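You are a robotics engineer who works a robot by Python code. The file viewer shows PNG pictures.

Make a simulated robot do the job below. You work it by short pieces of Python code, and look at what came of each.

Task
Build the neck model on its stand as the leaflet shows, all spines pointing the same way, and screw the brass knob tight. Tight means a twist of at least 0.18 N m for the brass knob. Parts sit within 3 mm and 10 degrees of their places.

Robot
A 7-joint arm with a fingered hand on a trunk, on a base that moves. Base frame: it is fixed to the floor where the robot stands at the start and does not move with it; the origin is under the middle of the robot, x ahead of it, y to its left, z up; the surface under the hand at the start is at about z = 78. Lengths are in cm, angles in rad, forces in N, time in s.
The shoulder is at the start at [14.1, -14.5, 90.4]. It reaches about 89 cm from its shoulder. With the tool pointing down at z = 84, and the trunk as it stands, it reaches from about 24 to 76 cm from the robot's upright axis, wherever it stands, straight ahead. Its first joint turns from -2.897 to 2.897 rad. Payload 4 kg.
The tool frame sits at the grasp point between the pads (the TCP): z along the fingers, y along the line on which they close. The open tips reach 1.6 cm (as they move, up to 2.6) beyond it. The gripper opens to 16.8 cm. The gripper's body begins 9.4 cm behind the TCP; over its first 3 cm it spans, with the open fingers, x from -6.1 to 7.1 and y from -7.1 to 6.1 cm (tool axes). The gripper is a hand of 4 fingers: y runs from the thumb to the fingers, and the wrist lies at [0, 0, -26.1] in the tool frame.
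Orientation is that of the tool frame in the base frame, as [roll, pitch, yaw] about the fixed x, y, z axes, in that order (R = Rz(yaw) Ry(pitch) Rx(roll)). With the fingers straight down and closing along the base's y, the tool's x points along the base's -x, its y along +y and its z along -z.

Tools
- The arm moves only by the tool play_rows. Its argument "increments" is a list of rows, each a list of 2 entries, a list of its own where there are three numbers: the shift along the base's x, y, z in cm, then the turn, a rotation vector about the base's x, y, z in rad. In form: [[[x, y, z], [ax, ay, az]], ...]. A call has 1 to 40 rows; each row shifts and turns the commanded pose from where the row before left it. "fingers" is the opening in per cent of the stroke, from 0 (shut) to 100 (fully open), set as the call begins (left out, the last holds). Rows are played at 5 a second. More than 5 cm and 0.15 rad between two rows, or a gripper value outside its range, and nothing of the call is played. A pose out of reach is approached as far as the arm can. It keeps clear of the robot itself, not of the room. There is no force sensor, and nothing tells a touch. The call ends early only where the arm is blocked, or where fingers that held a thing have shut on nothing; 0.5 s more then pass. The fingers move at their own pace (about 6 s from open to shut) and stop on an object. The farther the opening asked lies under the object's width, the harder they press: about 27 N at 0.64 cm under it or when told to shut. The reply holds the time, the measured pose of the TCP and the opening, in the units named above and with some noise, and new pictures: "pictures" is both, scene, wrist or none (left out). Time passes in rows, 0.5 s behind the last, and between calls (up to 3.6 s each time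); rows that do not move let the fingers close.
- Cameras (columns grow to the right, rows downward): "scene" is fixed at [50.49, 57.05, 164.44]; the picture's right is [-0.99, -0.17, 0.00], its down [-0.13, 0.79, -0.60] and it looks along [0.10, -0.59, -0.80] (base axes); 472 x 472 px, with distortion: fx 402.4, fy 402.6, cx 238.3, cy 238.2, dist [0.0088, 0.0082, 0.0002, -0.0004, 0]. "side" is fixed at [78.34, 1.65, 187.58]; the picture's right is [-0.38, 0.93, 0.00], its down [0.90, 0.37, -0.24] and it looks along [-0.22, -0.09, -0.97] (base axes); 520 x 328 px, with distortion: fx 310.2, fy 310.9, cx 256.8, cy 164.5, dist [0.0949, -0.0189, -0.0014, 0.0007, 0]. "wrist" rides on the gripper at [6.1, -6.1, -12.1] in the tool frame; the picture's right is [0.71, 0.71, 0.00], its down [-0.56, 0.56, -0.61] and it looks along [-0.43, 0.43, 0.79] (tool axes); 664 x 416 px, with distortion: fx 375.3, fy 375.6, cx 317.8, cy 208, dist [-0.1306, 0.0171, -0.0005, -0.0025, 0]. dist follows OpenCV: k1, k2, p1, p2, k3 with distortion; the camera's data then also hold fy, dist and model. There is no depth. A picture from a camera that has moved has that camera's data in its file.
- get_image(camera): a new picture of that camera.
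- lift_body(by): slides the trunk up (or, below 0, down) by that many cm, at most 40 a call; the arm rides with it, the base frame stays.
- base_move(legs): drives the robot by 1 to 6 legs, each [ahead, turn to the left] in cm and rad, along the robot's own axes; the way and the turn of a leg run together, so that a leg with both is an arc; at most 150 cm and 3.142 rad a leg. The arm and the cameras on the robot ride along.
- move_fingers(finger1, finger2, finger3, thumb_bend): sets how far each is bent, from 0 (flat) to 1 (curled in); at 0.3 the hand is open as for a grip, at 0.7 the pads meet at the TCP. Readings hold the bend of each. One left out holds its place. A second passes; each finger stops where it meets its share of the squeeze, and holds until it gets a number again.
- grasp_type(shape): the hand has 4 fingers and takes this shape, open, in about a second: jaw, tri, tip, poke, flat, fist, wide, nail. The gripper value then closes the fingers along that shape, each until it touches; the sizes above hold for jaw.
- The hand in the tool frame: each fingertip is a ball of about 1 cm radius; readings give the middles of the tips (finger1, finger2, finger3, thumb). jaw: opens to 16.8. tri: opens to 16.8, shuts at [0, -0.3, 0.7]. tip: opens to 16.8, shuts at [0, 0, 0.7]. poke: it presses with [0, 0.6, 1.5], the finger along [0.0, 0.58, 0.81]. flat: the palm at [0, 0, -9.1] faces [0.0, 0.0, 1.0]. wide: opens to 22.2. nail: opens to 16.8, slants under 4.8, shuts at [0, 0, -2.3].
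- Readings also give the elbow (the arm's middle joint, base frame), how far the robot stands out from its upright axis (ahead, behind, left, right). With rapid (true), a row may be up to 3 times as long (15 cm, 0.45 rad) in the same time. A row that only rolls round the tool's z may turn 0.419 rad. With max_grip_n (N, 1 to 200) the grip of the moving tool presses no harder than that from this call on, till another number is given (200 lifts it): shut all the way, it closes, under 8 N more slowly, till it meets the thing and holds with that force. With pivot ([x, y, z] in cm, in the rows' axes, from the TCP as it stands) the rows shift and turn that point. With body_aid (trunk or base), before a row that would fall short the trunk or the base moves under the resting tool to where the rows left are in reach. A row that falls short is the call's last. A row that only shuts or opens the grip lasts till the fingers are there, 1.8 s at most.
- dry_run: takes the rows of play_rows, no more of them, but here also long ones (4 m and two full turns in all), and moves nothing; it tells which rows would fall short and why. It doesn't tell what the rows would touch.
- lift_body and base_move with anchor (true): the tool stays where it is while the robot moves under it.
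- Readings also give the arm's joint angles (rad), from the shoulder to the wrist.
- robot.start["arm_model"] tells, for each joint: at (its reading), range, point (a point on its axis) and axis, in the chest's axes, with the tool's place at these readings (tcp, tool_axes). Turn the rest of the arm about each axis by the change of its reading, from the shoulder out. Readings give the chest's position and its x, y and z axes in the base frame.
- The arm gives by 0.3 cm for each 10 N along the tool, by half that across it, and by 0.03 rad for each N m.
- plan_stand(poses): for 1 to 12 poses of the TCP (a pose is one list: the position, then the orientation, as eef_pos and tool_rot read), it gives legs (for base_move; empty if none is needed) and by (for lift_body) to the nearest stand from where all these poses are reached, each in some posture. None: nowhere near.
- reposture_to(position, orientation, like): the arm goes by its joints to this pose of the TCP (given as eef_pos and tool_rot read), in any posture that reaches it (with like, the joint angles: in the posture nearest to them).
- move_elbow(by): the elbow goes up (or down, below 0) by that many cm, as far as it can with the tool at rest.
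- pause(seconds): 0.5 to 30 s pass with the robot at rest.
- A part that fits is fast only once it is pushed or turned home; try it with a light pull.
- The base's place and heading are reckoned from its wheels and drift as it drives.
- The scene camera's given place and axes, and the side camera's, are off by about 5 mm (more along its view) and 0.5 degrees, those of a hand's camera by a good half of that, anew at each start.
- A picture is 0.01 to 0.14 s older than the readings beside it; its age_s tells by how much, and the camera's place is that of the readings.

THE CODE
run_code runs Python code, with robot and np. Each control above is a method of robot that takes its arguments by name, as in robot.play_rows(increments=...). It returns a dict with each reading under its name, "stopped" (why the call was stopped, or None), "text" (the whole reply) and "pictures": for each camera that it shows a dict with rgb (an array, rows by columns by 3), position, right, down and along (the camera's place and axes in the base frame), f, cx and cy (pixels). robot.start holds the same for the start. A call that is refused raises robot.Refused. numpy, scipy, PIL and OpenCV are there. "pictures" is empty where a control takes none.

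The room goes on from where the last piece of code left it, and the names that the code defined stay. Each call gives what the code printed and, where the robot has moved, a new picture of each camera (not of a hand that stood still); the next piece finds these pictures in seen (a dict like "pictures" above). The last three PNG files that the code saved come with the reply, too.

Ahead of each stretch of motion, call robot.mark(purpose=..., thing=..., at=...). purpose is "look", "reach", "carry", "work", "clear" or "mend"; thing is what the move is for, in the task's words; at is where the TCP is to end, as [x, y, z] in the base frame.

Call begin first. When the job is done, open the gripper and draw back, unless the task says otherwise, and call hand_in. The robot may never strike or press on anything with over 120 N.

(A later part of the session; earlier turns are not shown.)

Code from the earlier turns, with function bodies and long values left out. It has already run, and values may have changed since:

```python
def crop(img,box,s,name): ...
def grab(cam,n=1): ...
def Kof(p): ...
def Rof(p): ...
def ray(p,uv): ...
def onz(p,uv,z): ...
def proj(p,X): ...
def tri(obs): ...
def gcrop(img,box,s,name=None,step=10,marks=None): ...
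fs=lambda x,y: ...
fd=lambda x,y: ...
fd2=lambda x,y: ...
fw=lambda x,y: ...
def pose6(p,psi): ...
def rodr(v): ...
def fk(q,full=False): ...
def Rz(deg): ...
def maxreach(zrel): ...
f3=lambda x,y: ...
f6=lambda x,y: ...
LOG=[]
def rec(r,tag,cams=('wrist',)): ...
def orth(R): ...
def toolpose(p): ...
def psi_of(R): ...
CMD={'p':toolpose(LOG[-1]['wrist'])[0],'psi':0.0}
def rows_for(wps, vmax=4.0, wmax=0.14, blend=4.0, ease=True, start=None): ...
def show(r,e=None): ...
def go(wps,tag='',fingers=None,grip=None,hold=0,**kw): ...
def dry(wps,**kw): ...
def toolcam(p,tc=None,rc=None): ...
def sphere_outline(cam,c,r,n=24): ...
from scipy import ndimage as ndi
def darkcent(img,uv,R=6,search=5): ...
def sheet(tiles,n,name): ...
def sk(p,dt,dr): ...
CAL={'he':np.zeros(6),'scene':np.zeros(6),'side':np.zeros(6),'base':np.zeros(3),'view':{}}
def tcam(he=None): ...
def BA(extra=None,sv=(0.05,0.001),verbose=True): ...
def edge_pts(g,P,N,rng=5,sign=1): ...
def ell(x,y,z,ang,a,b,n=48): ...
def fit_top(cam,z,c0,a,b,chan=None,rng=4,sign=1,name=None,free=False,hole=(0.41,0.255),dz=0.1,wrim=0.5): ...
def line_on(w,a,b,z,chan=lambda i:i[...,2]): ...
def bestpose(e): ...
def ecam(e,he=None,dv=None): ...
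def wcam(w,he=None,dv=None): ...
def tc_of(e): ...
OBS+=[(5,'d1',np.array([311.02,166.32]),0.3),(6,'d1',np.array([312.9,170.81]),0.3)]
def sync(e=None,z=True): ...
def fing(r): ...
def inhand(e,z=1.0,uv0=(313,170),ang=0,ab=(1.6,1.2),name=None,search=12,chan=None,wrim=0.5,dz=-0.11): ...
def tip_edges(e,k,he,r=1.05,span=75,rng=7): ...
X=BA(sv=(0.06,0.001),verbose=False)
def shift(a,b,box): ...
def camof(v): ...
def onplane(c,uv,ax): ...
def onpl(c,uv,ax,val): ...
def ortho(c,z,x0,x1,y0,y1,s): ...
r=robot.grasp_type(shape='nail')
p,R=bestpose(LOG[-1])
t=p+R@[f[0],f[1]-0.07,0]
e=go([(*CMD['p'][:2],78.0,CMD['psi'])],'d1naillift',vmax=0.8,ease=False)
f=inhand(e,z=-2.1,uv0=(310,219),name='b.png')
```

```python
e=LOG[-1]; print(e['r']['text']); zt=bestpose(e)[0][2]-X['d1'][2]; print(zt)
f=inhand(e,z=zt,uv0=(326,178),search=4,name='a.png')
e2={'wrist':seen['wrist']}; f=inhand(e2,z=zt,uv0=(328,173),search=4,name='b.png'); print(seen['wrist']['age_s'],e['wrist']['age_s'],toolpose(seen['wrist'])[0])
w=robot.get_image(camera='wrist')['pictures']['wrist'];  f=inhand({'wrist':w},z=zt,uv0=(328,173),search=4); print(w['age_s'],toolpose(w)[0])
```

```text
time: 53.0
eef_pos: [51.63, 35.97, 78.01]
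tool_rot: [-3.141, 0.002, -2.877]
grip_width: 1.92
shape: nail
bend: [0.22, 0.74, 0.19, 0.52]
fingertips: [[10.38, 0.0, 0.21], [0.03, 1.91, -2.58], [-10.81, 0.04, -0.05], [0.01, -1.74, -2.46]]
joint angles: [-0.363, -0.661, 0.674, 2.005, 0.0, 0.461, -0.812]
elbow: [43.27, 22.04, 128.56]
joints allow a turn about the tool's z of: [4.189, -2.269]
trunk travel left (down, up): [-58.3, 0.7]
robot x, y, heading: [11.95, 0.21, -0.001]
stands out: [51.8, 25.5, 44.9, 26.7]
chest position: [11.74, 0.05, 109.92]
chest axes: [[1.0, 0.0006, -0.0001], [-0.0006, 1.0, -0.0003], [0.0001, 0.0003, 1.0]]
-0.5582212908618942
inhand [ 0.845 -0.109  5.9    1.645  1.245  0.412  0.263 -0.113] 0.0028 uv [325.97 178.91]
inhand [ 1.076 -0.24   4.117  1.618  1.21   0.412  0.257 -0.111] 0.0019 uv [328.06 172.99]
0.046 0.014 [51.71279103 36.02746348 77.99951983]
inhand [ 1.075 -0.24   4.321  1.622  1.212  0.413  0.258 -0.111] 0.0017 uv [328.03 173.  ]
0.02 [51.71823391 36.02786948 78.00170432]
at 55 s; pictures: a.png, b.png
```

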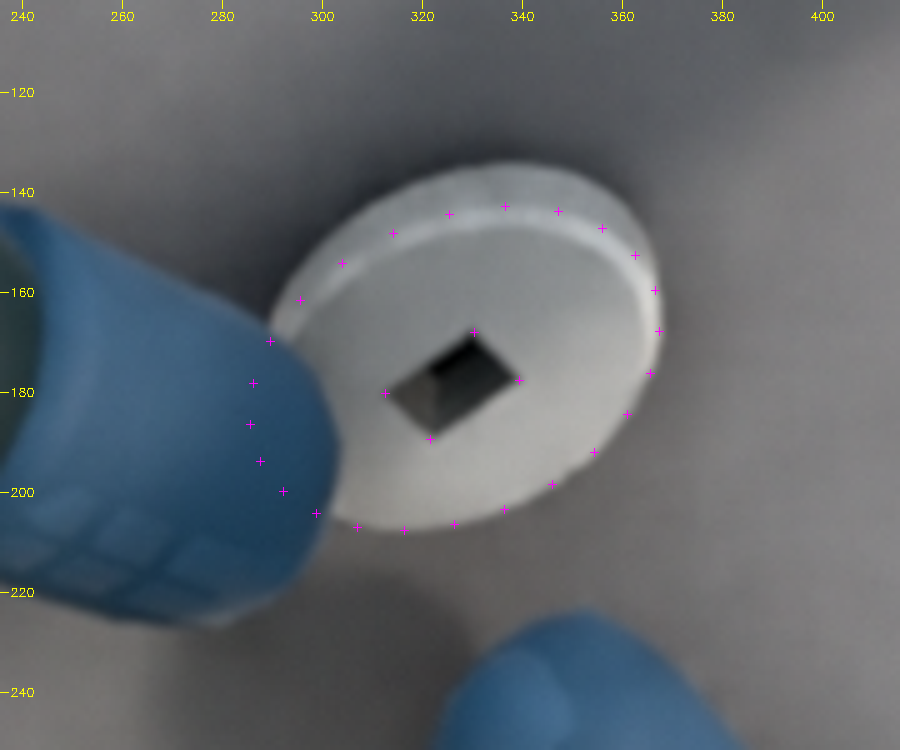

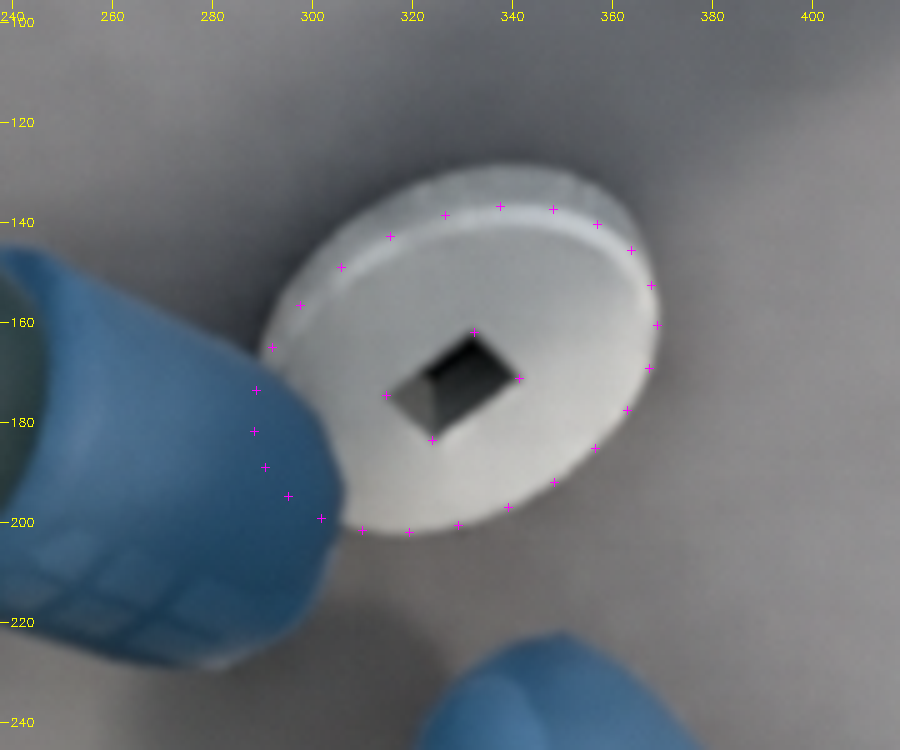

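```python
sync(); p,R=bestpose(LOG[-1]); t=p+R@[f[0],f[1]-0.05,0]; print(t)
e=go([(p[0],p[1],78.6,17),(t[0],t[1],78.4,24.5)],'d1open6',fingers=22,grip=10,vmax=1,hold=1); fing(e['r'])
f=inhand(e,z=bestpose(e)[0][2]-X['d1'][2],uv0=(312,188),ang=-5)
sync(); p,R=bestpose(LOG[-1]); t=p+R@[f[0],f[1]-0.05,0]; print(t)
e=go([(t[0],t[1],77.3,24.5),(t[0],t[1],76.1,24.5)],'d1nailtouch6',vmax=1.2); fing(e['r'])
f=inhand(e,z=-2.15,uv0=(310,219),name='a.png')
```

```text
[50.68317487 35.43117723 77.99891466]
t=56.9 eef=[50.53 35.33 78.51] w=3.72 q=[-0.34 -0.71  0.64  2.05  0.    0.45 -0.95]
  cam-tcp=[50.43 35.24 78.43] psi=24.34 tilt=[0.11 0.11] cmd=[50.68 35.43 78.4 ] 24.5 trunk=[-58.3, 0.7]
t=56.9 nail w 3.72 [0.05, 0.68, 0.05, 0.45] [[12.33, 0.02, -1.17], [0.06, 2.78, -2.32], [-12.43, -0.02, -1.31], [0.01, -2.8, -2.36]] z 78.51 None
inhand [-0.151  0.153 12.403  1.602  1.219  0.412  0.26  -0.105] 0.0038 uv [312.02 191.63]
[50.61062764 35.43252101 78.44748659]
t=58.1 eef=[50.81 35.45 76.62] w=3.74 q=[-0.35 -0.7   0.71  2.02  0.01  0.41 -0.96]
  cam-tcp=[50.77 35.46 76.6 ] psi=24.72 tilt=[ 0.29 -0.2 ] cmd=[50.61 35.43 76.1 ] 24.5 trunk=[-58.3, 0.7]
t=58.1 nail w 3.74 [0.05, 0.68, 0.05, 0.45] [[12.33, 0.02, -1.17], [-0.01, 2.9, -2.41], [-12.43, -0.02, -1.31], [-0.05, -2.8, -2.33]] z 76.62 None
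inhand [ 0.206 -0.    12.563  1.58   1.214  0.407  0.258 -0.105] 0.0024 uv [315.52 217.92]
at 58 s; pictures: scene, wrist, side, a.png
```

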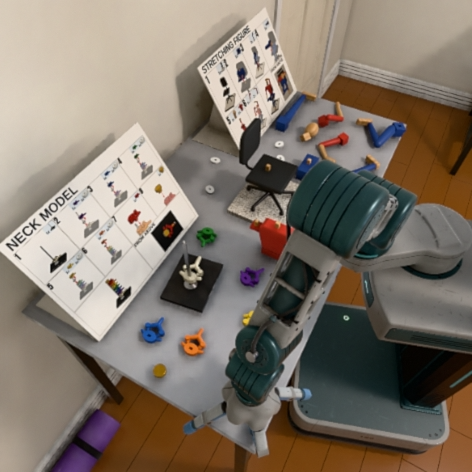

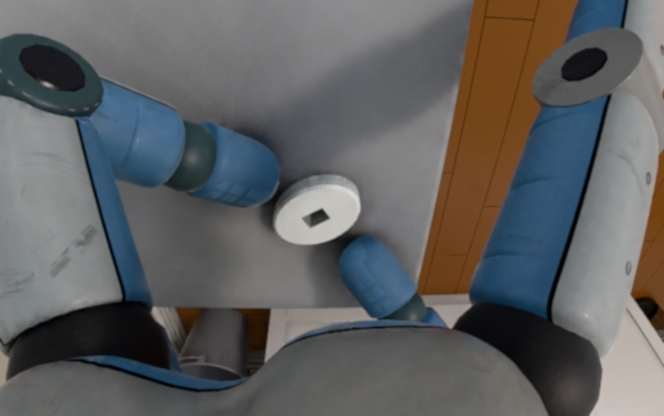

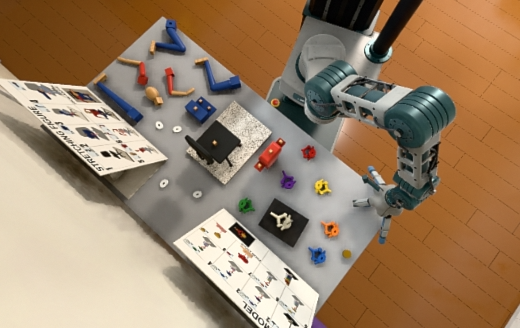

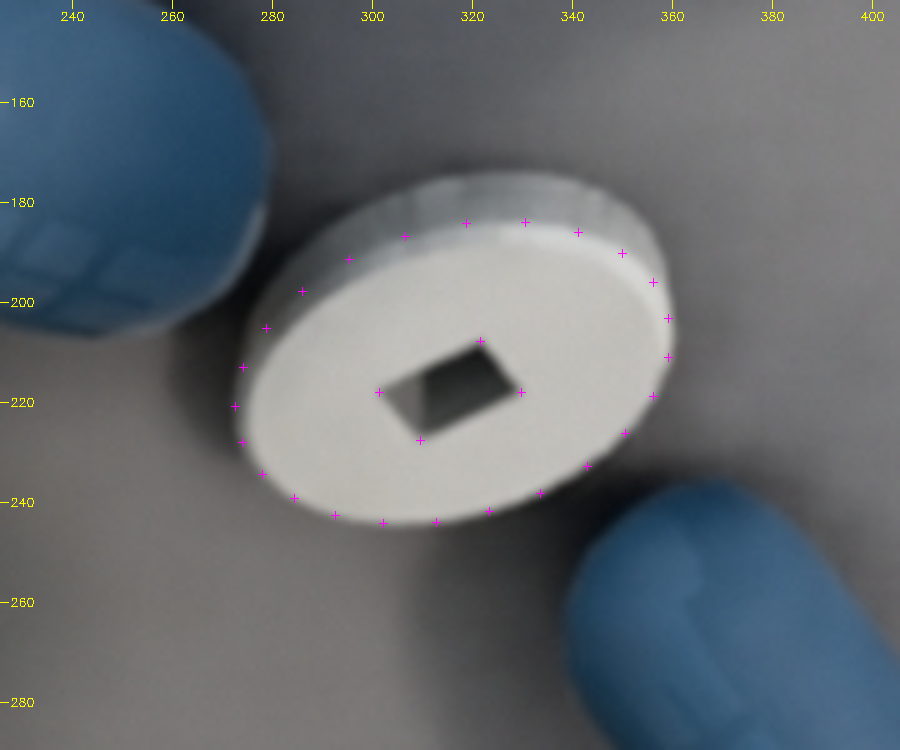

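```python
def play(rows,tag='',**a):
    r=robot.play_rows(increments=[[[float(x) for x in t],[float(x) for x in w]] for t,w in rows],pictures='wrist',**a)
    for t,w in rows: CMD['p']=CMD['p']+t; CMD['psi']+=np.degrees(w[2])
    e=rec(r,tag); show(r,e)
    if r['stopped']: raise RuntimeError('stopped')
    return e
O3=np.zeros(3)
p,R=bestpose(LOG[-1]); d=p+R@[0.22,0,-2.1]; print(d)
ax=np.array([0.216,-0.976,0]); TILT=ax*np.radians(3.5)
tgt=d[:2]+np.array([0.976,0.216])*0.12; dd=tgt-p[:2]
e=play([([0,0,0.8],O3),([dd[0]/2,dd[1]/2,0],[0,0,-0.106]),([dd[0]/2,dd[1]/2,0],[0,0,-0.106]),(O3,TILT),([0,0,-0.4],O3),([0,0,-0.4],O3)],'d1al6'); fing(e['r'])
def discpose(e,uv0=(310,219),ang=12,name=None,z=None,search=12):
    c=ecam(e); z=X['d1'][2] if z is None else z; uv=darkcent(c['rgb'],uv0,R=12,search=search); p=onz(c,uv,z)
    f,err=fit_top(c,z,(p[0],p[1],ang),1.6,1.2,name=name); sc=(f[3]/1.605+f[4]/1.205)/2
    P=c['position']+(np.r_[f[:2],z]-c['position'])/sc; p,R=bestpose(e)
    print('disc base',np.round(P,2),'ang %.1f'%f[2],'tool',np.round(R.T@(P-p),2),'aspect %.3f'%(f[3]/f[4]),'err %.4f'%err,'uv',np.round(proj(c,P),2)); return P,f
P,f=discpose(e)
```

```text
[50.61381857 35.34805966 78.66696079]
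t=59.8 eef=[50.62 35.48 76.72] w=3.74 q=[-0.38 -0.7   0.68  2.08  0.05  0.34 -0.72]
  cam-tcp=[50.65 35.31 76.62] psi=12.42 tilt=[3.43 0.38] cmd=[50.52 35.37 76.1 ] 12.4 trunk=[-58.3, 0.7]
t=59.8 nail w 3.74 [0.05, 0.68, 0.02, 0.45] [[12.33, 0.02, -1.17], [-0.01, 2.9, -2.41], [-12.52, 0.01, -1.37], [-0.05, -2.8, -2.33]] z 76.72 None
disc base [50.61 35.39 78.68] ang 12.7 tool [-0.08 -0.01 -2.06] aspect 1.328 err 0.0028 uv [309.4  220.63]
at 60 s; pictures: scene, wrist, side
```

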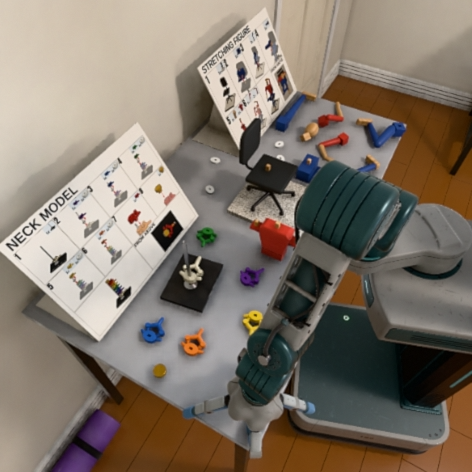

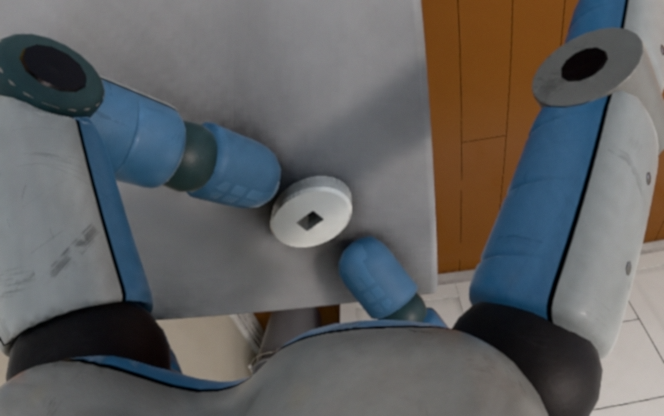

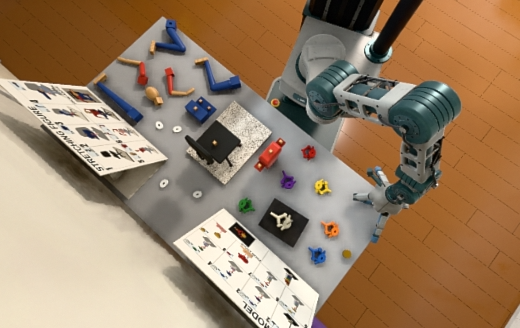

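```python
e=play([([0.07,0.02,0.15],ax*np.radians(2))],'d1al6b'); TILT=TILT+ax*np.radians(2); fing(e['r']); P,f=discpose(e)
e=play([(O3,O3)]*3,'d1grip6',fingers=0,max_grip_n=3); fing(e['r']); P,f=discpose(e)
r=robot.pause(seconds=0.8); fing(r); e=rec(r,'w'); P,f=discpose(e,name='a.png')
```

```text
t=60.4 eef=[50.66 35.51 76.76] w=3.65 q=[-0.38 -0.72  0.67  2.11  0.08  0.3  -0.71]
  cam-tcp=[50.62 35.38 76.65] psi=12.34 tilt=[5.02 1.11] cmd=[50.59 35.39 76.25] 12.4 trunk=[-58.3, 0.7]
t=60.4 nail w 3.65 [0.05, 0.69, 0.06, 0.45] [[12.33, 0.02, -1.17], [0.04, 2.71, -2.36], [-12.29, -0.04, -1.2], [-0.05, -2.8, -2.33]] z 76.76 None
disc base [50.59 35.4  78.7 ] ang 12.4 tool [-0.09 -0.03 -2.04] aspect 1.334 err 0.0020 uv [308.95 220.18]
t=61.9 eef=[50.7  35.56 76.48] w=2.38 q=[-0.38 -0.72  0.68  2.12  0.08  0.28 -0.7 ]
  cam-tcp=[50.77 35.52 76.4 ] psi=12.25 tilt=[5.5  1.49] cmd=[50.59 35.39 76.25] 12.4 trunk=[-58.3, 0.7]
t=61.9 nail w 2.38 [0.11, 0.73, 0.06, 0.49] [[11.69, 0.0, -0.67], [0.0, 2.02, -2.57], [-12.25, 0.07, -1.05], [0.07, -2.02, -2.62]] z 76.48 None
disc base [50.63 35.56 78.65] ang 13.5 tool [-0.11  0.06 -2.24] aspect 1.343 err 0.0025 uv [310.15 225.6 ]
t=62.7 nail w 2.37 [0.16, 0.73, 0.08, 0.49] [[11.05, 0.04, -0.29], [0.0, 2.02, -2.57], [-12.06, 0.02, -0.96], [0.07, -2.02, -2.62]] z 76.48 None
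disc base [50.65 35.57 78.63] ang 13.4 tool [-0.12  0.06 -2.22] aspect 1.335 err 0.0033 uv [310.14 225.46]
at 63 s; pictures: scene, wrist, side, a.png
```

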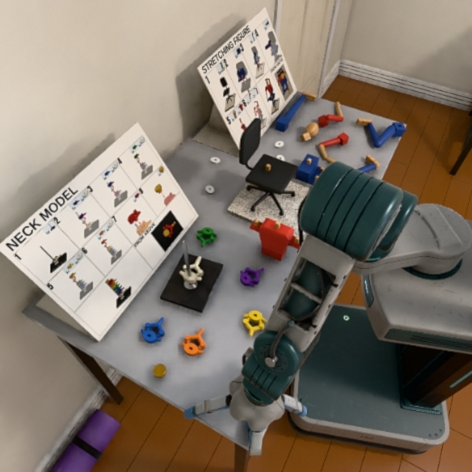

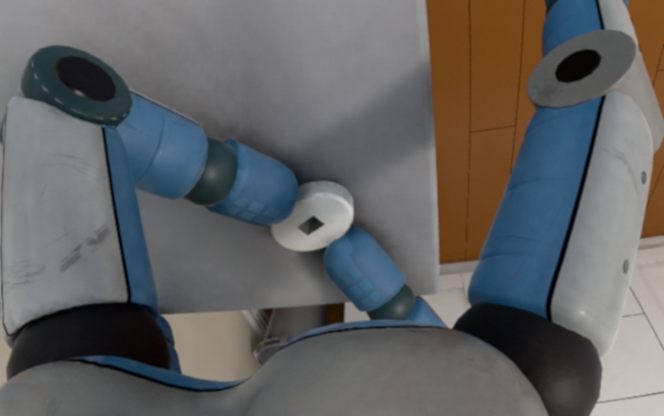

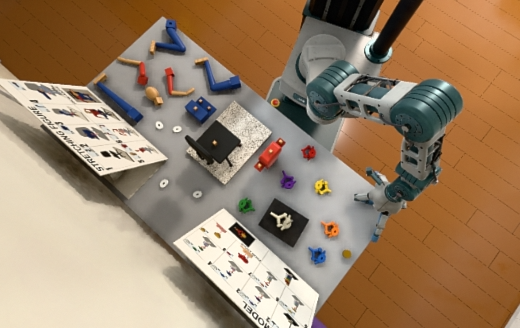

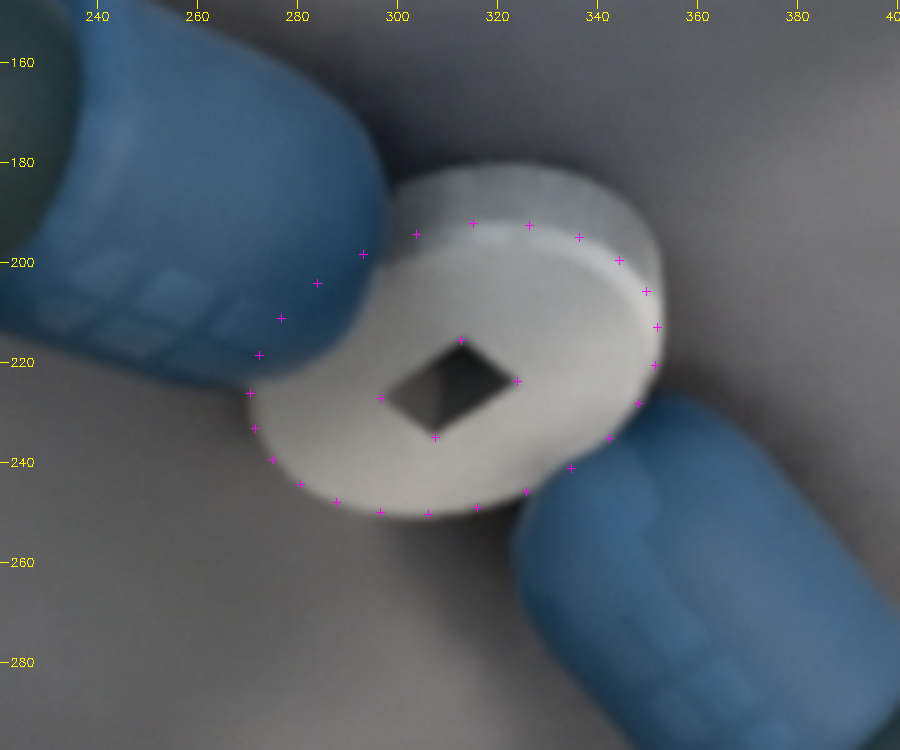

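```python
e=play([([0,0,0.2],O3)]*4,'d1lift6'); fing(e['r']); P,f=discpose(e,name='a.png',search=16)
for i in range(2):
    r=robot.pause(seconds=0.8); fing(r); e=rec(r,'w'); P,f=discpose(e,name='b.png',search=16)
```

```text
t=64.0 eef=[50.74 35.38 76.93] w=2.33 q=[-0.38 -0.72  0.66  2.13  0.08  0.29 -0.7 ]
  cam-tcp=[50.88 35.38 76.86] psi=12.21 tilt=[5.61 1.51] cmd=[50.59 35.39 77.05] 12.4 trunk=[-58.3, 0.7]
t=64.0 nail w 2.33 [0.16, 0.73, 0.11, 0.49] [[11.05, 0.04, -0.29], [-0.1, 1.99, -2.47], [-11.73, 0.03, -0.64], [-0.01, -2.09, -2.49]] z 76.93 None
disc base [50.61 35.3  79.12] ang 13.8 tool [-0.03 -0.04 -2.23] aspect 1.344 err 0.0032 uv [309.76 222.67]
t=64.8 nail w 2.23 [0.16, 0.73, 0.13, 0.5] [[11.05, 0.04, -0.29], [0.04, 2.05, -2.43], [-11.54, -0.04, -0.61], [-0.03, -2.02, -2.39]] z 77.03 None
disc base [50.58 35.33 79.1 ] ang 13.4 tool [-0.07  0.01 -2.12] aspect 1.354 err 0.0038 uv [310.04 222.04]
t=65.6 nail w 2.23 [0.16, 0.73, 0.13, 0.5] [[11.05, 0.04, -0.29], [0.04, 2.05, -2.43], [-11.54, -0.04, -0.61], [-0.03, -2.02, -2.39]] z 77.04 None
disc base [50.58 35.34 79.14] ang 13.6 tool [-0.07  0.01 -2.13] aspect 1.356 err 0.0034 uv [310.05 222.04]
at 66 s; pictures: scene, wrist, side, a.png, b.png
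```

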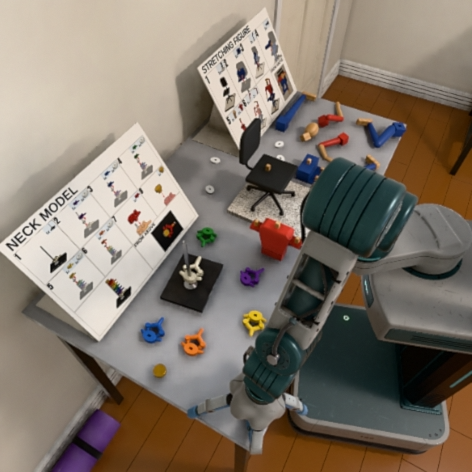

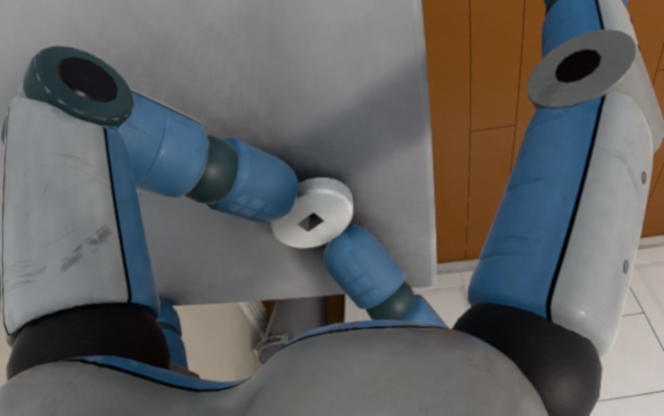

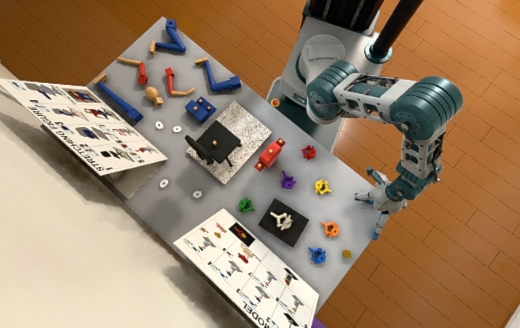

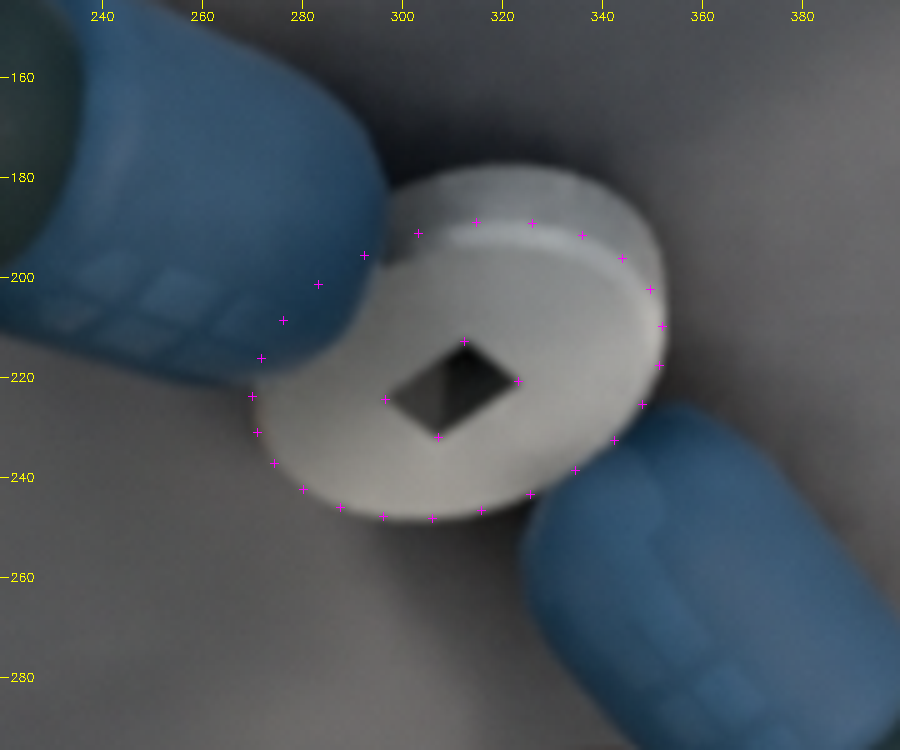

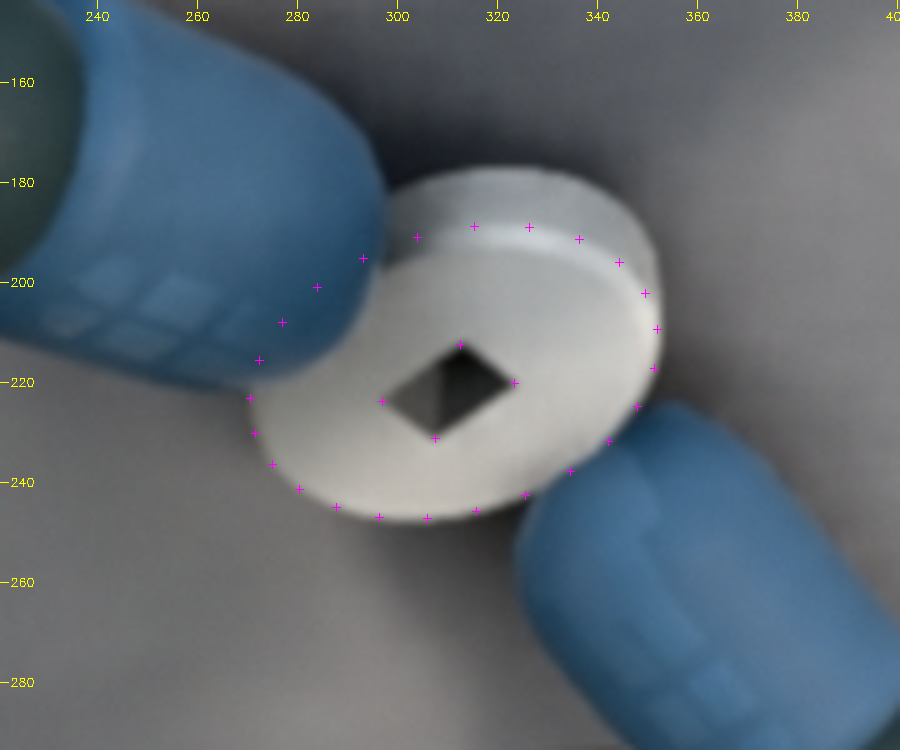

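```python
robot.mark(purpose='carry',thing='first white disc',at=[69.3,9.0,90])
e=go([(*CMD['p'][:2],80,CMD['psi'])],'d1lift6b',vmax=0.8); fing(e['r']); P,f=discpose(e,search=16)
if P[2]>81:
    sync()
    e=go([(51.5,34,86,12),(59,23,98,2),(69.35,9.0,99.5,-11.5)],'d1hover',vmax=2.5); fing(e['r'])
    P,f=discpose(e,z=bestpose(e)[0][2]+2.13,ang=-10,name='a.png')
    gcrop(e['wrist']['rgb'],(230,20,400,260),5,'b.png',marks=proj(ecam(e),[X['tip'],X['t1']]))
```

```text
t=67.1 eef=[50.65 35.46 79.93] w=2.23 q=[-0.38 -0.73  0.56  2.14  0.08  0.37 -0.71]
  cam-tcp=[50.73 35.34 79.78] psi=12.38 tilt=[5.36 1.44] cmd=[50.59 35.39 80.  ] 12.4 trunk=[-58.3, 0.7]
t=67.1 nail w 2.23 [0.16, 0.73, 0.15, 0.5] [[11.05, 0.04, -0.29], [0.04, 2.05, -2.43], [-11.14, 0.07, -0.28], [-0.03, -2.02, -2.39]] z 79.93 None
disc base [52.13 37.47 79.2 ] ang 10.3 tool [-1.75  1.74  0.82] aspect 1.333 err 0.0035 uv [312.3  220.79]
at 67 s; pictures: scene, wrist, side
```

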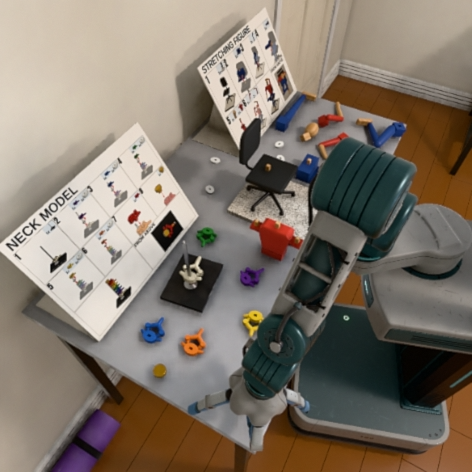

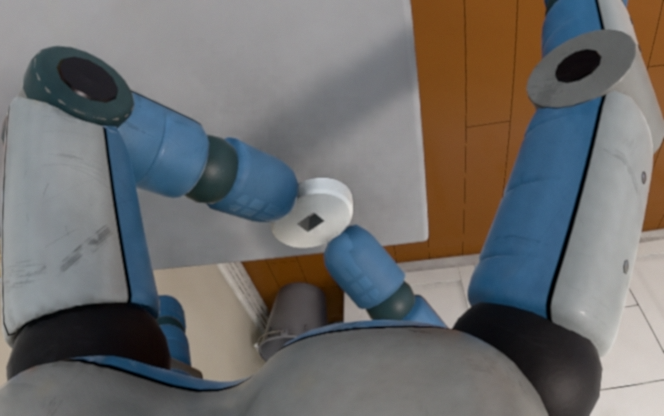

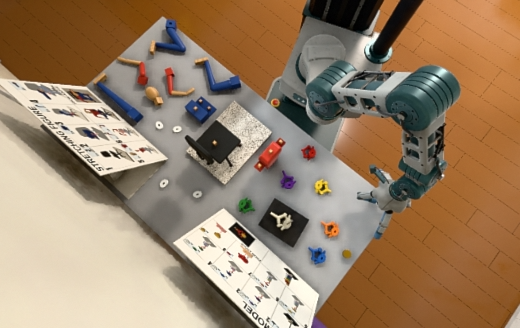

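```python
P,f=discpose(e,z=bestpose(e)[0][2]+2.13)
sync()
e=go([(51.5,34,86,12),(59,23,98,2),(69.35,9.0,99.0,-11.5)],'d1hover',vmax=2.5); fing(e['r'])
P,f=discpose(e,z=bestpose(e)[0][2]+2.13,ang=-10,name='a.png')
gcrop(e['wrist']['rgb'],(230,20,400,260),5,'b.png',marks=proj(ecam(e),[X['tip'],X['t1']]))
```

```text
disc base [50.59 35.36 81.95] ang 12.8 tool [-0.08  0.02 -2.11] aspect 1.345 err 0.0023 uv [310.08 221.96]
t=71.4 eef=[69.42  8.96 99.15] w=2.23 q=[ 0.1  -0.45  0.15  1.9   0.09  1.   -1.1 ]
  cam-tcp=[69.41  9.01 99.13] psi=-11.40 tilt=[ 5.42 -0.98] cmd=[69.35  9.   99.  ] -11.5 trunk=[-58.3, 0.7]
t=71.4 nail w 2.23 [0.16, 0.73, 0.15, 0.5] [[11.05, 0.04, -0.29], [0.04, 2.05, -2.43], [-11.14, 0.07, -0.28], [-0.03, -2.02, -2.39]] z 99.15 None
disc base [ 69.58   9.15 100.9 ] ang -13.0 tool [-0.29  0.24 -1.75] aspect 1.352 err 0.0029 uv [310.39 222.1 ]
at 71 s; pictures: scene, wrist, side, a.png, b.png
```

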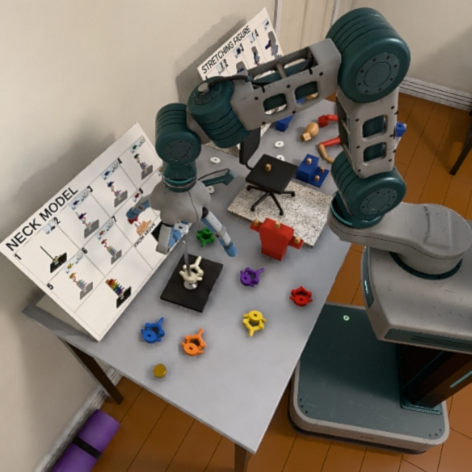

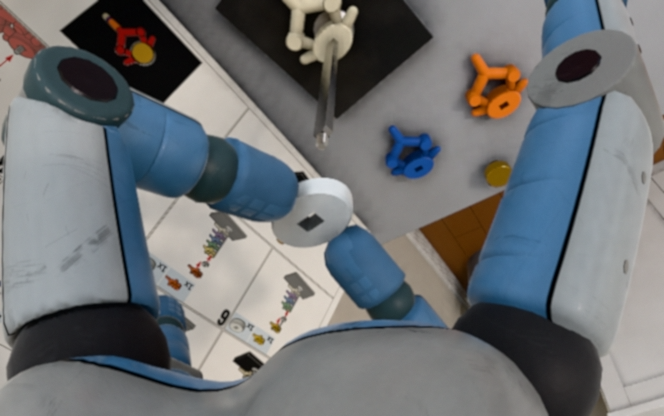

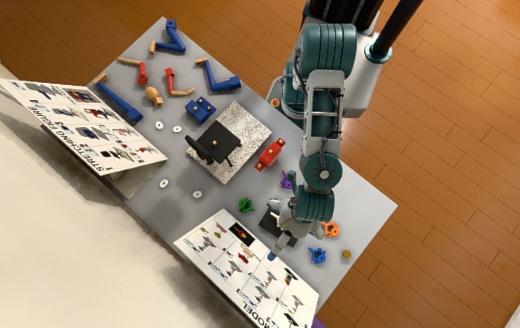

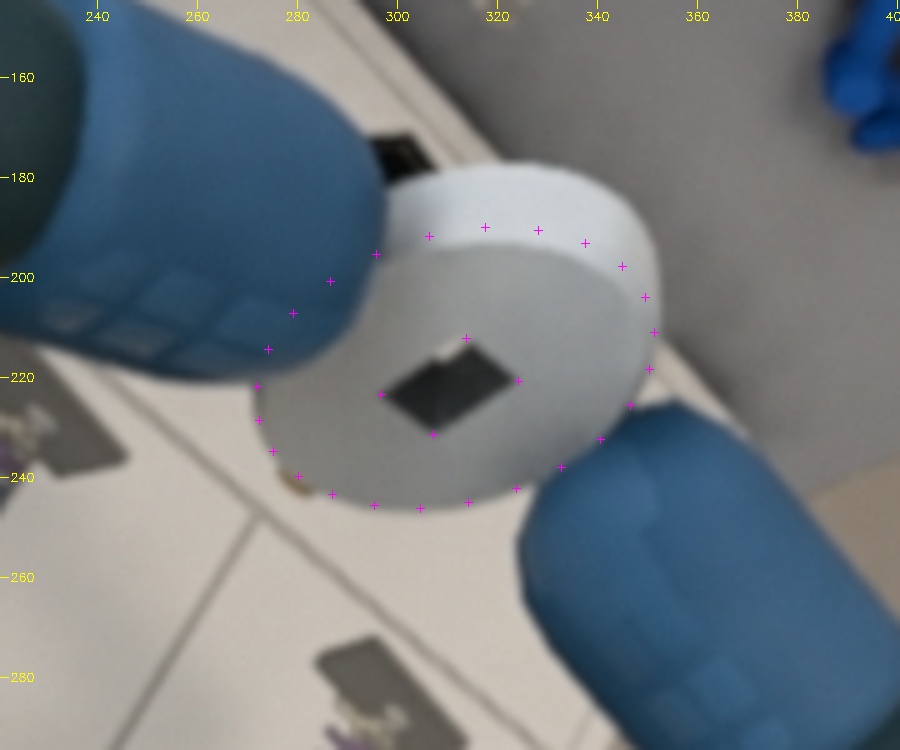

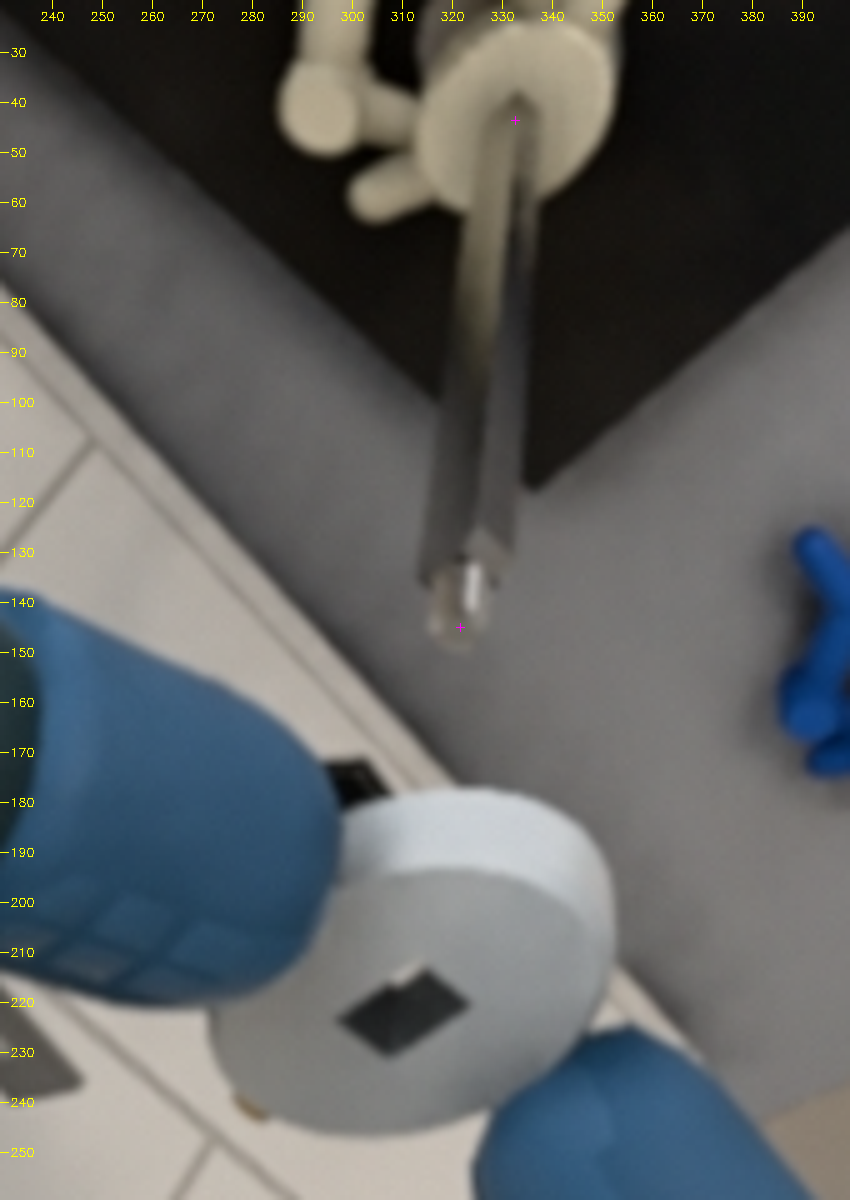

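```python
iv=len(LOG)-1; e=LOG[iv]; c=ecam(e); print(iv)
RA=-10.4
def rodmarks(c,xy,zs,zt=82.67,a=0.385,b=0.235):
    pts_=[np.r_[xy,0]+Rz(RA)@[sx*a,sy*b,z] for z in (zs,zt) for sx in(1,-1) for sy in(1,-1)]
    return proj(c,pts_)
w4=grab('wrist',4)['rgb']; e['avg']=w4
gcrop(np.clip(w4*1.5,0,255).astype(np.uint8),(300,110,350,160),20,'a.png',step=5,marks=np.vstack([rodmarks(c,X['tip'][:2],95.5),proj(c,X['tip'])]))
gcrop(w4,(280,0,365,85),12,'b.png',step=5,marks=np.vstack([rodmarks(c,X['tip'][:2],95.5),proj(c,ell(*X['t1'][:2],82.56,RA,1.6,1.2,24))]))
for k in('orange','blue'):
    m=darkcent(c['rgb'],proj(c,X[k]),R=8,search=6); print(k,m,proj(c,X[k])); OBS.append((iv,k,m,0.3))
gcrop(w4,(375,45,535,195),7,'c.png',step=10)
```

```text
46
orange [503.67386012 104.97420883] [504.09901718 105.20776288]
blue [418.35365704 168.27398211] [418.60870557 168.79581673]
at 71 s; pictures: a.png, b.png, c.png
```

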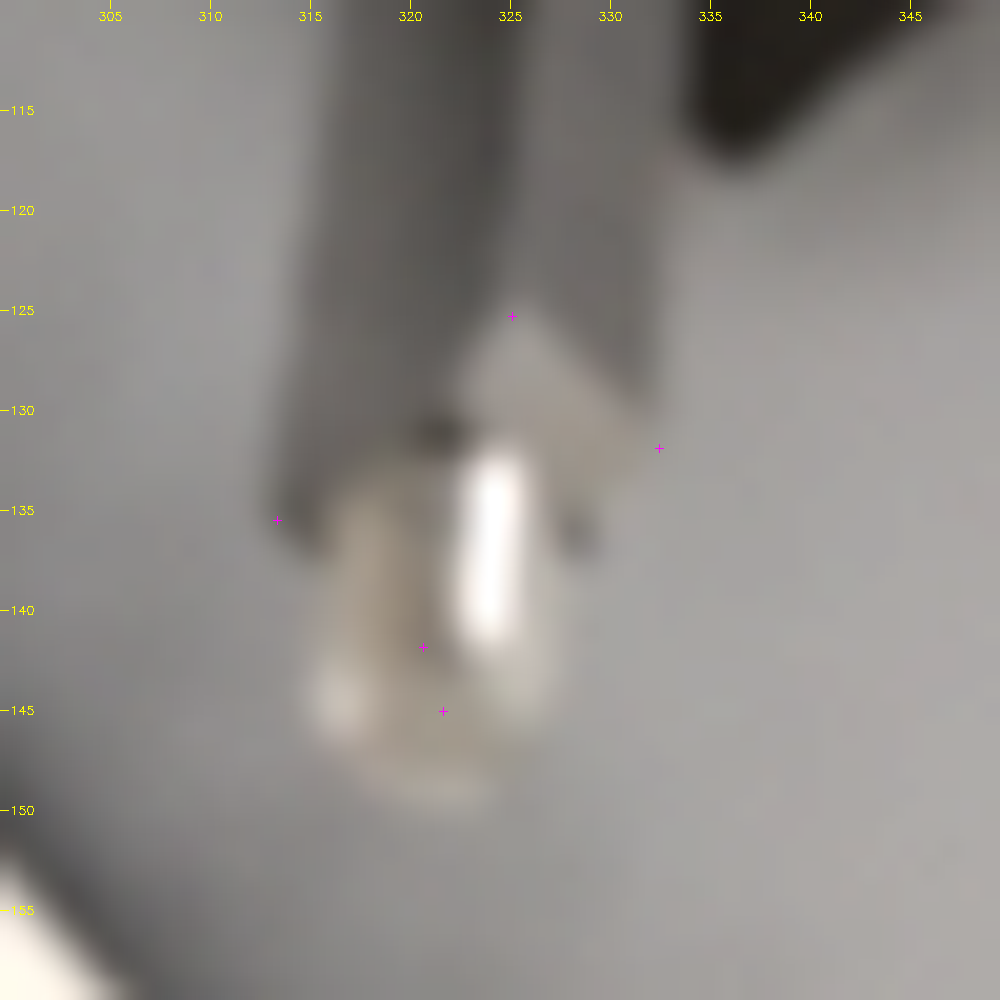

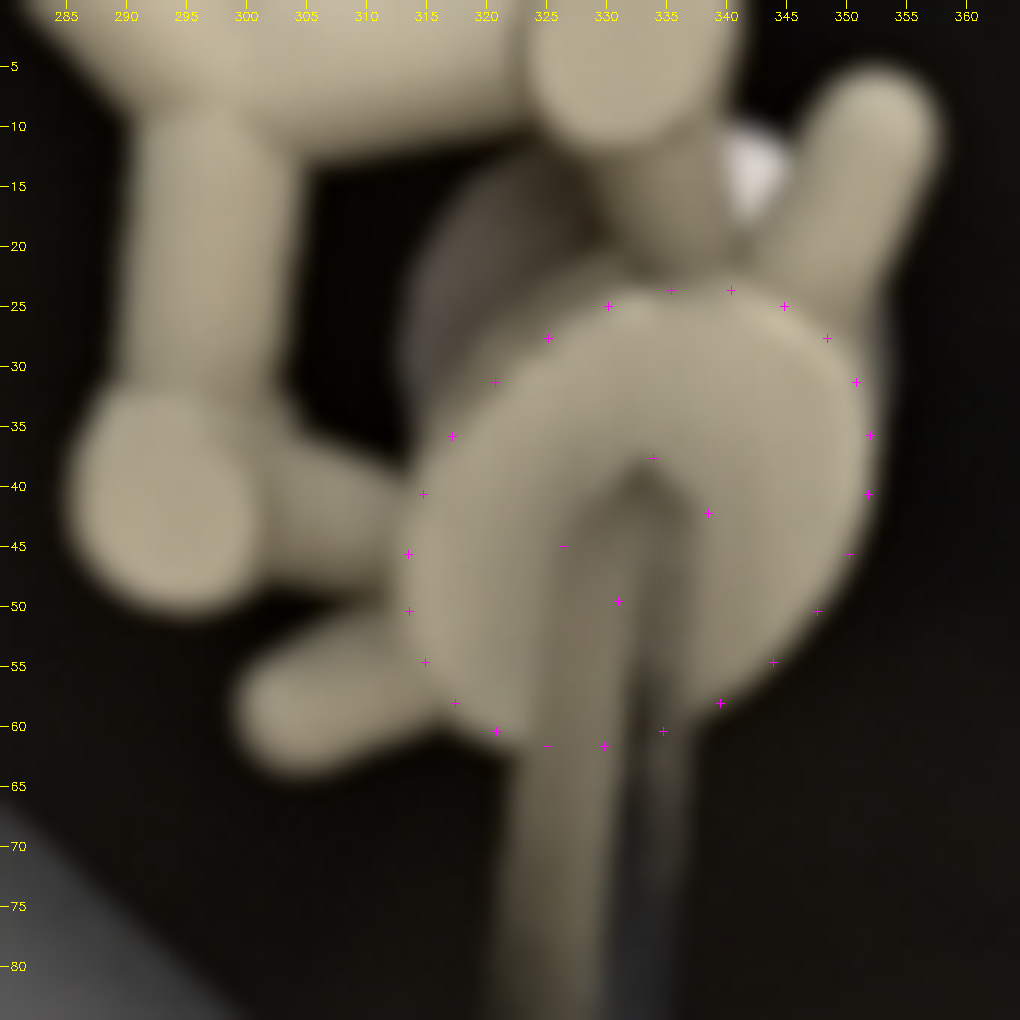

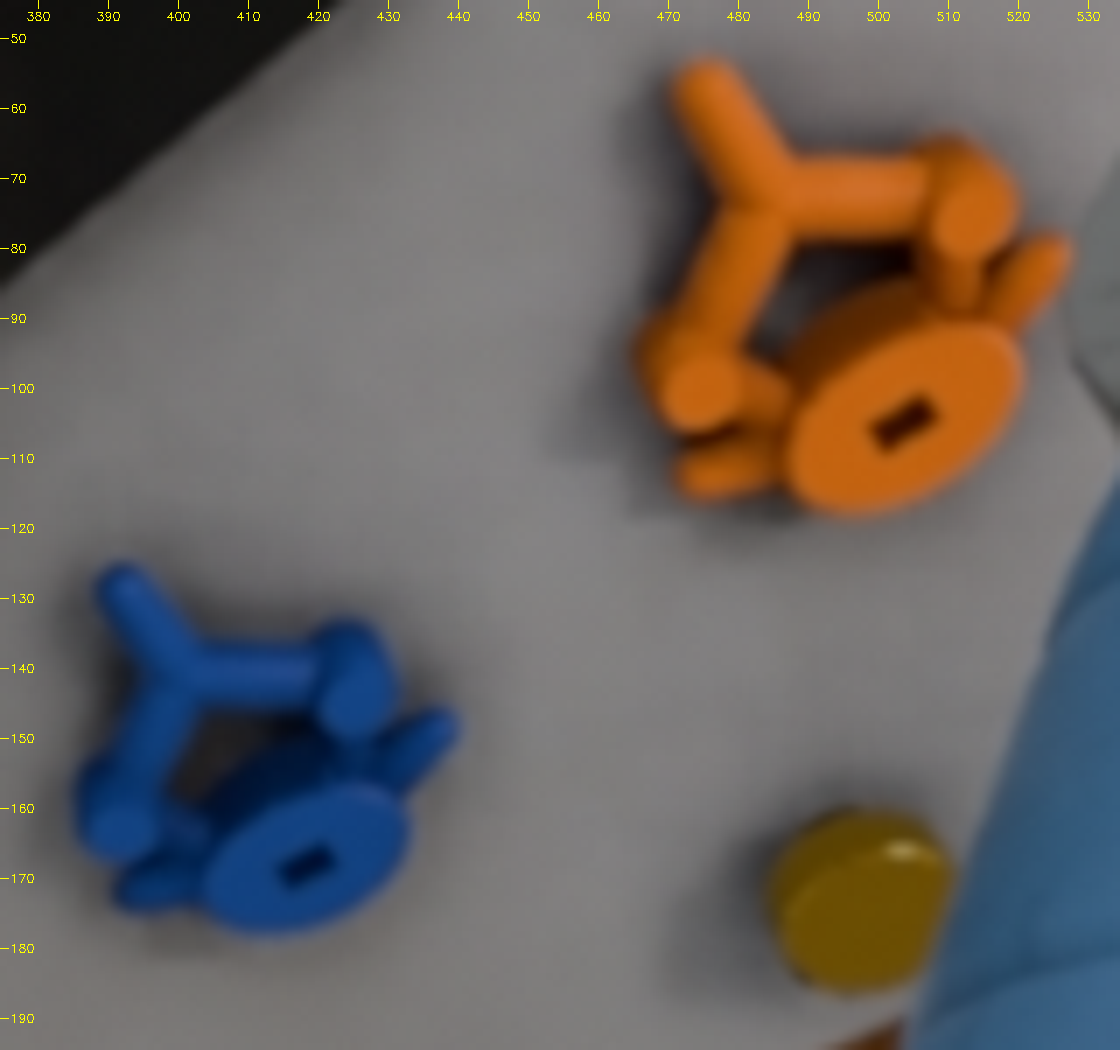

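```python
OBS+=[(46,'tip',np.array([321.3,144.8]),0.4),(46,'t1',np.array([332.4,43.7]),0.3)]
OBS=[o for o in OBS if not(o[1]=='d1' and isinstance(o[0],int) and o[0]>6)]
X=BA(sv=(0.06,0.001),verbose=False); print(np.round(CAL['he'],4),np.round(X['tip'],3),np.round(X['t1'],3),np.round(X['d1'],2))
ROD=X['tip'].copy(); ZP=78.78
U1=Rz(RA)@[1,0,0]; U2=Rz(RA)@[0,1,0]
EDG={0:(U1,5.5,U2,(-7.8,4.8)),1:(U2,5.5,U1,(-4.8,4.8)),2:(-U1,5.5,U2,(-7.8,4.8)),3:(-U2,8.5,U1,(-4.8,4.8))}
EOFF={k:v[1] for k,v in EDG.items()}
def plate_obs(c,rng=6):
    img=c['rgb'].astype(float); g=img.mean(2); out={}
    for k,(n,_,m,(s0,s1)) in EDG.items():
        P=np.array([np.r_[ROD[:2],ZP]+n*EOFF[k]+m*s for s in np.linspace(s0,s1,30)])
        if (P[15]-c['position'])@n<0.5: continue
        uv=proj(c,P); N=proj(c,P+0.05*n)-uv; N/=np.linalg.norm(N,axis=1)[:,None]
        ok=(uv[:,0]>10)&(uv[:,0]<654)&(uv[:,1]>8)&(uv[:,1]<400)
        if ok.sum()<4: continue
        Q,st=edge_pts(g,uv[ok],N[ok],rng,-1); N=N[ok]
        def col(A): return np.array([ndi.map_coordinates(img[...,j],[A[:,1],A[:,0]],order=1,mode='nearest') for j in range(3)]).T
        ci,co=col(Q-4*N),col(Q+4*N)
        good=(ci.max(1)<55)&(np.ptp(ci,axis=1)<15)&(co.min(1)>ci.max(1)+20)&(np.ptp(co,axis=1)<18)
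        if good.sum()>=4: out[k]=Q[good]
    return out
for v in(1,2,3,8,46):
    c=camof(v); o=plate_obs(c,9)
    for k,Q in o.items():
        W=onz(c,Q,ZP)-ROD; pf=np.polyfit(W@EDG[k][2],W@EDG[k][0],1); print(v,k,len(Q),np.round(np.median(W@EDG[k][0]),3),'slope deg %.2f'%np.degrees(pf[0]))
```

```text
[-0.1081  0.3756  0.1097 -0.0022 -0.0006 -0.0038] [69.174  9.044 96.445] [69.17   9.047 82.641] [51.42 35.84 78.54]
1 0 20 5.63 slope deg 0.19
1 1 29 6.127 slope deg -2.51
2 0 30 5.605 slope deg 0.17
2 1 29 6.115 slope deg -2.79
3 0 26 5.645 slope deg -1.90
3 1 30 6.097 slope deg 0.07
8 0 29 5.591 slope deg -0.08
8 1 29 6.026 slope deg -1.29
46 0 29 5.608 slope deg -0.39
46 1 30 6.035 slope deg -0.12
at 71 s; pictures: none, as the robot has not moved
```

```python
EOFF.update({0:5.605,1:6.035,2:5.4,3:8.0})
def locate(e):
    dv=np.zeros(6)
    for it in range(2):
        c=ecam(e,None,dv); o=plate_obs(c,5 if it==0 else 3); A=[];b=[]
        for k,Q in o.items():
            n=EDG[k][0]; A.append(n[:2]); b.append(EOFF[k]-np.median((onz(c,Q,ZP)-ROD)@n))
        A=np.vstack(A+[np.eye(2)*0.05]); dv[:2]+=np.linalg.lstsq(A,np.r_[b,0,0],rcond=None)[0]
    e['dv']=dv; p,R=bestpose(e); return p+dv[:3],R,{k:len(v) for k,v in o.items()}
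def holeerr(e,h):
    p,R,n=locate(e); H=p+R@h; d=H-ROD
    print('hole',np.round(H,3),'err long %.3f short %.3f'%(d@U1,d@U2),'dv',np.round(e['dv'][:2],3),n); return H
c=tcam(); d=ray(c,(310.07,222.0))[0]; HOLE=c['position']+d*((-2.12-c['position'][2])/d[2]); print(HOLE)
H=holeerr(LOG[46],HOLE)
t=CMD['p']+np.r_[ROD[:2]-H[:2],ROD[2]+1.3-H[2]]
e=go([(*t,CMD['psi']+0.3)],'d1near',vmax=1.5); H=holeerr(e,HOLE)
gcrop(e['wrist']['rgb'],(230,20,400,260),5,'b.png',marks=rodmarks(ecam(e,None,e['dv']),ROD[:2],95.5))
```

```text
[-0.07224512  0.01162217 -2.12      ]
hole [ 69.29    9.001 101.245] err long 0.122 short -0.021 dv [0.004 0.019] {0: 28, 1: 30}
t=72.7 eef=[69.16  9.05 95.59] w=2.23 q=[ 0.11 -0.46  0.2   1.98  0.08  0.88 -1.08]
  cam-tcp=[69.18  9.02 95.57] psi=-11.33 tilt=[ 5.38 -1.05] cmd=[69.23  9.04 95.5 ] -11.2 trunk=[-58.3, 0.7]
hole [69.061  9.047 97.677] err long -0.111 short -0.017 dv [0.014 0.001] {0: 27, 1: 30}
at 73 s; pictures: scene, wrist, side, b.png
```

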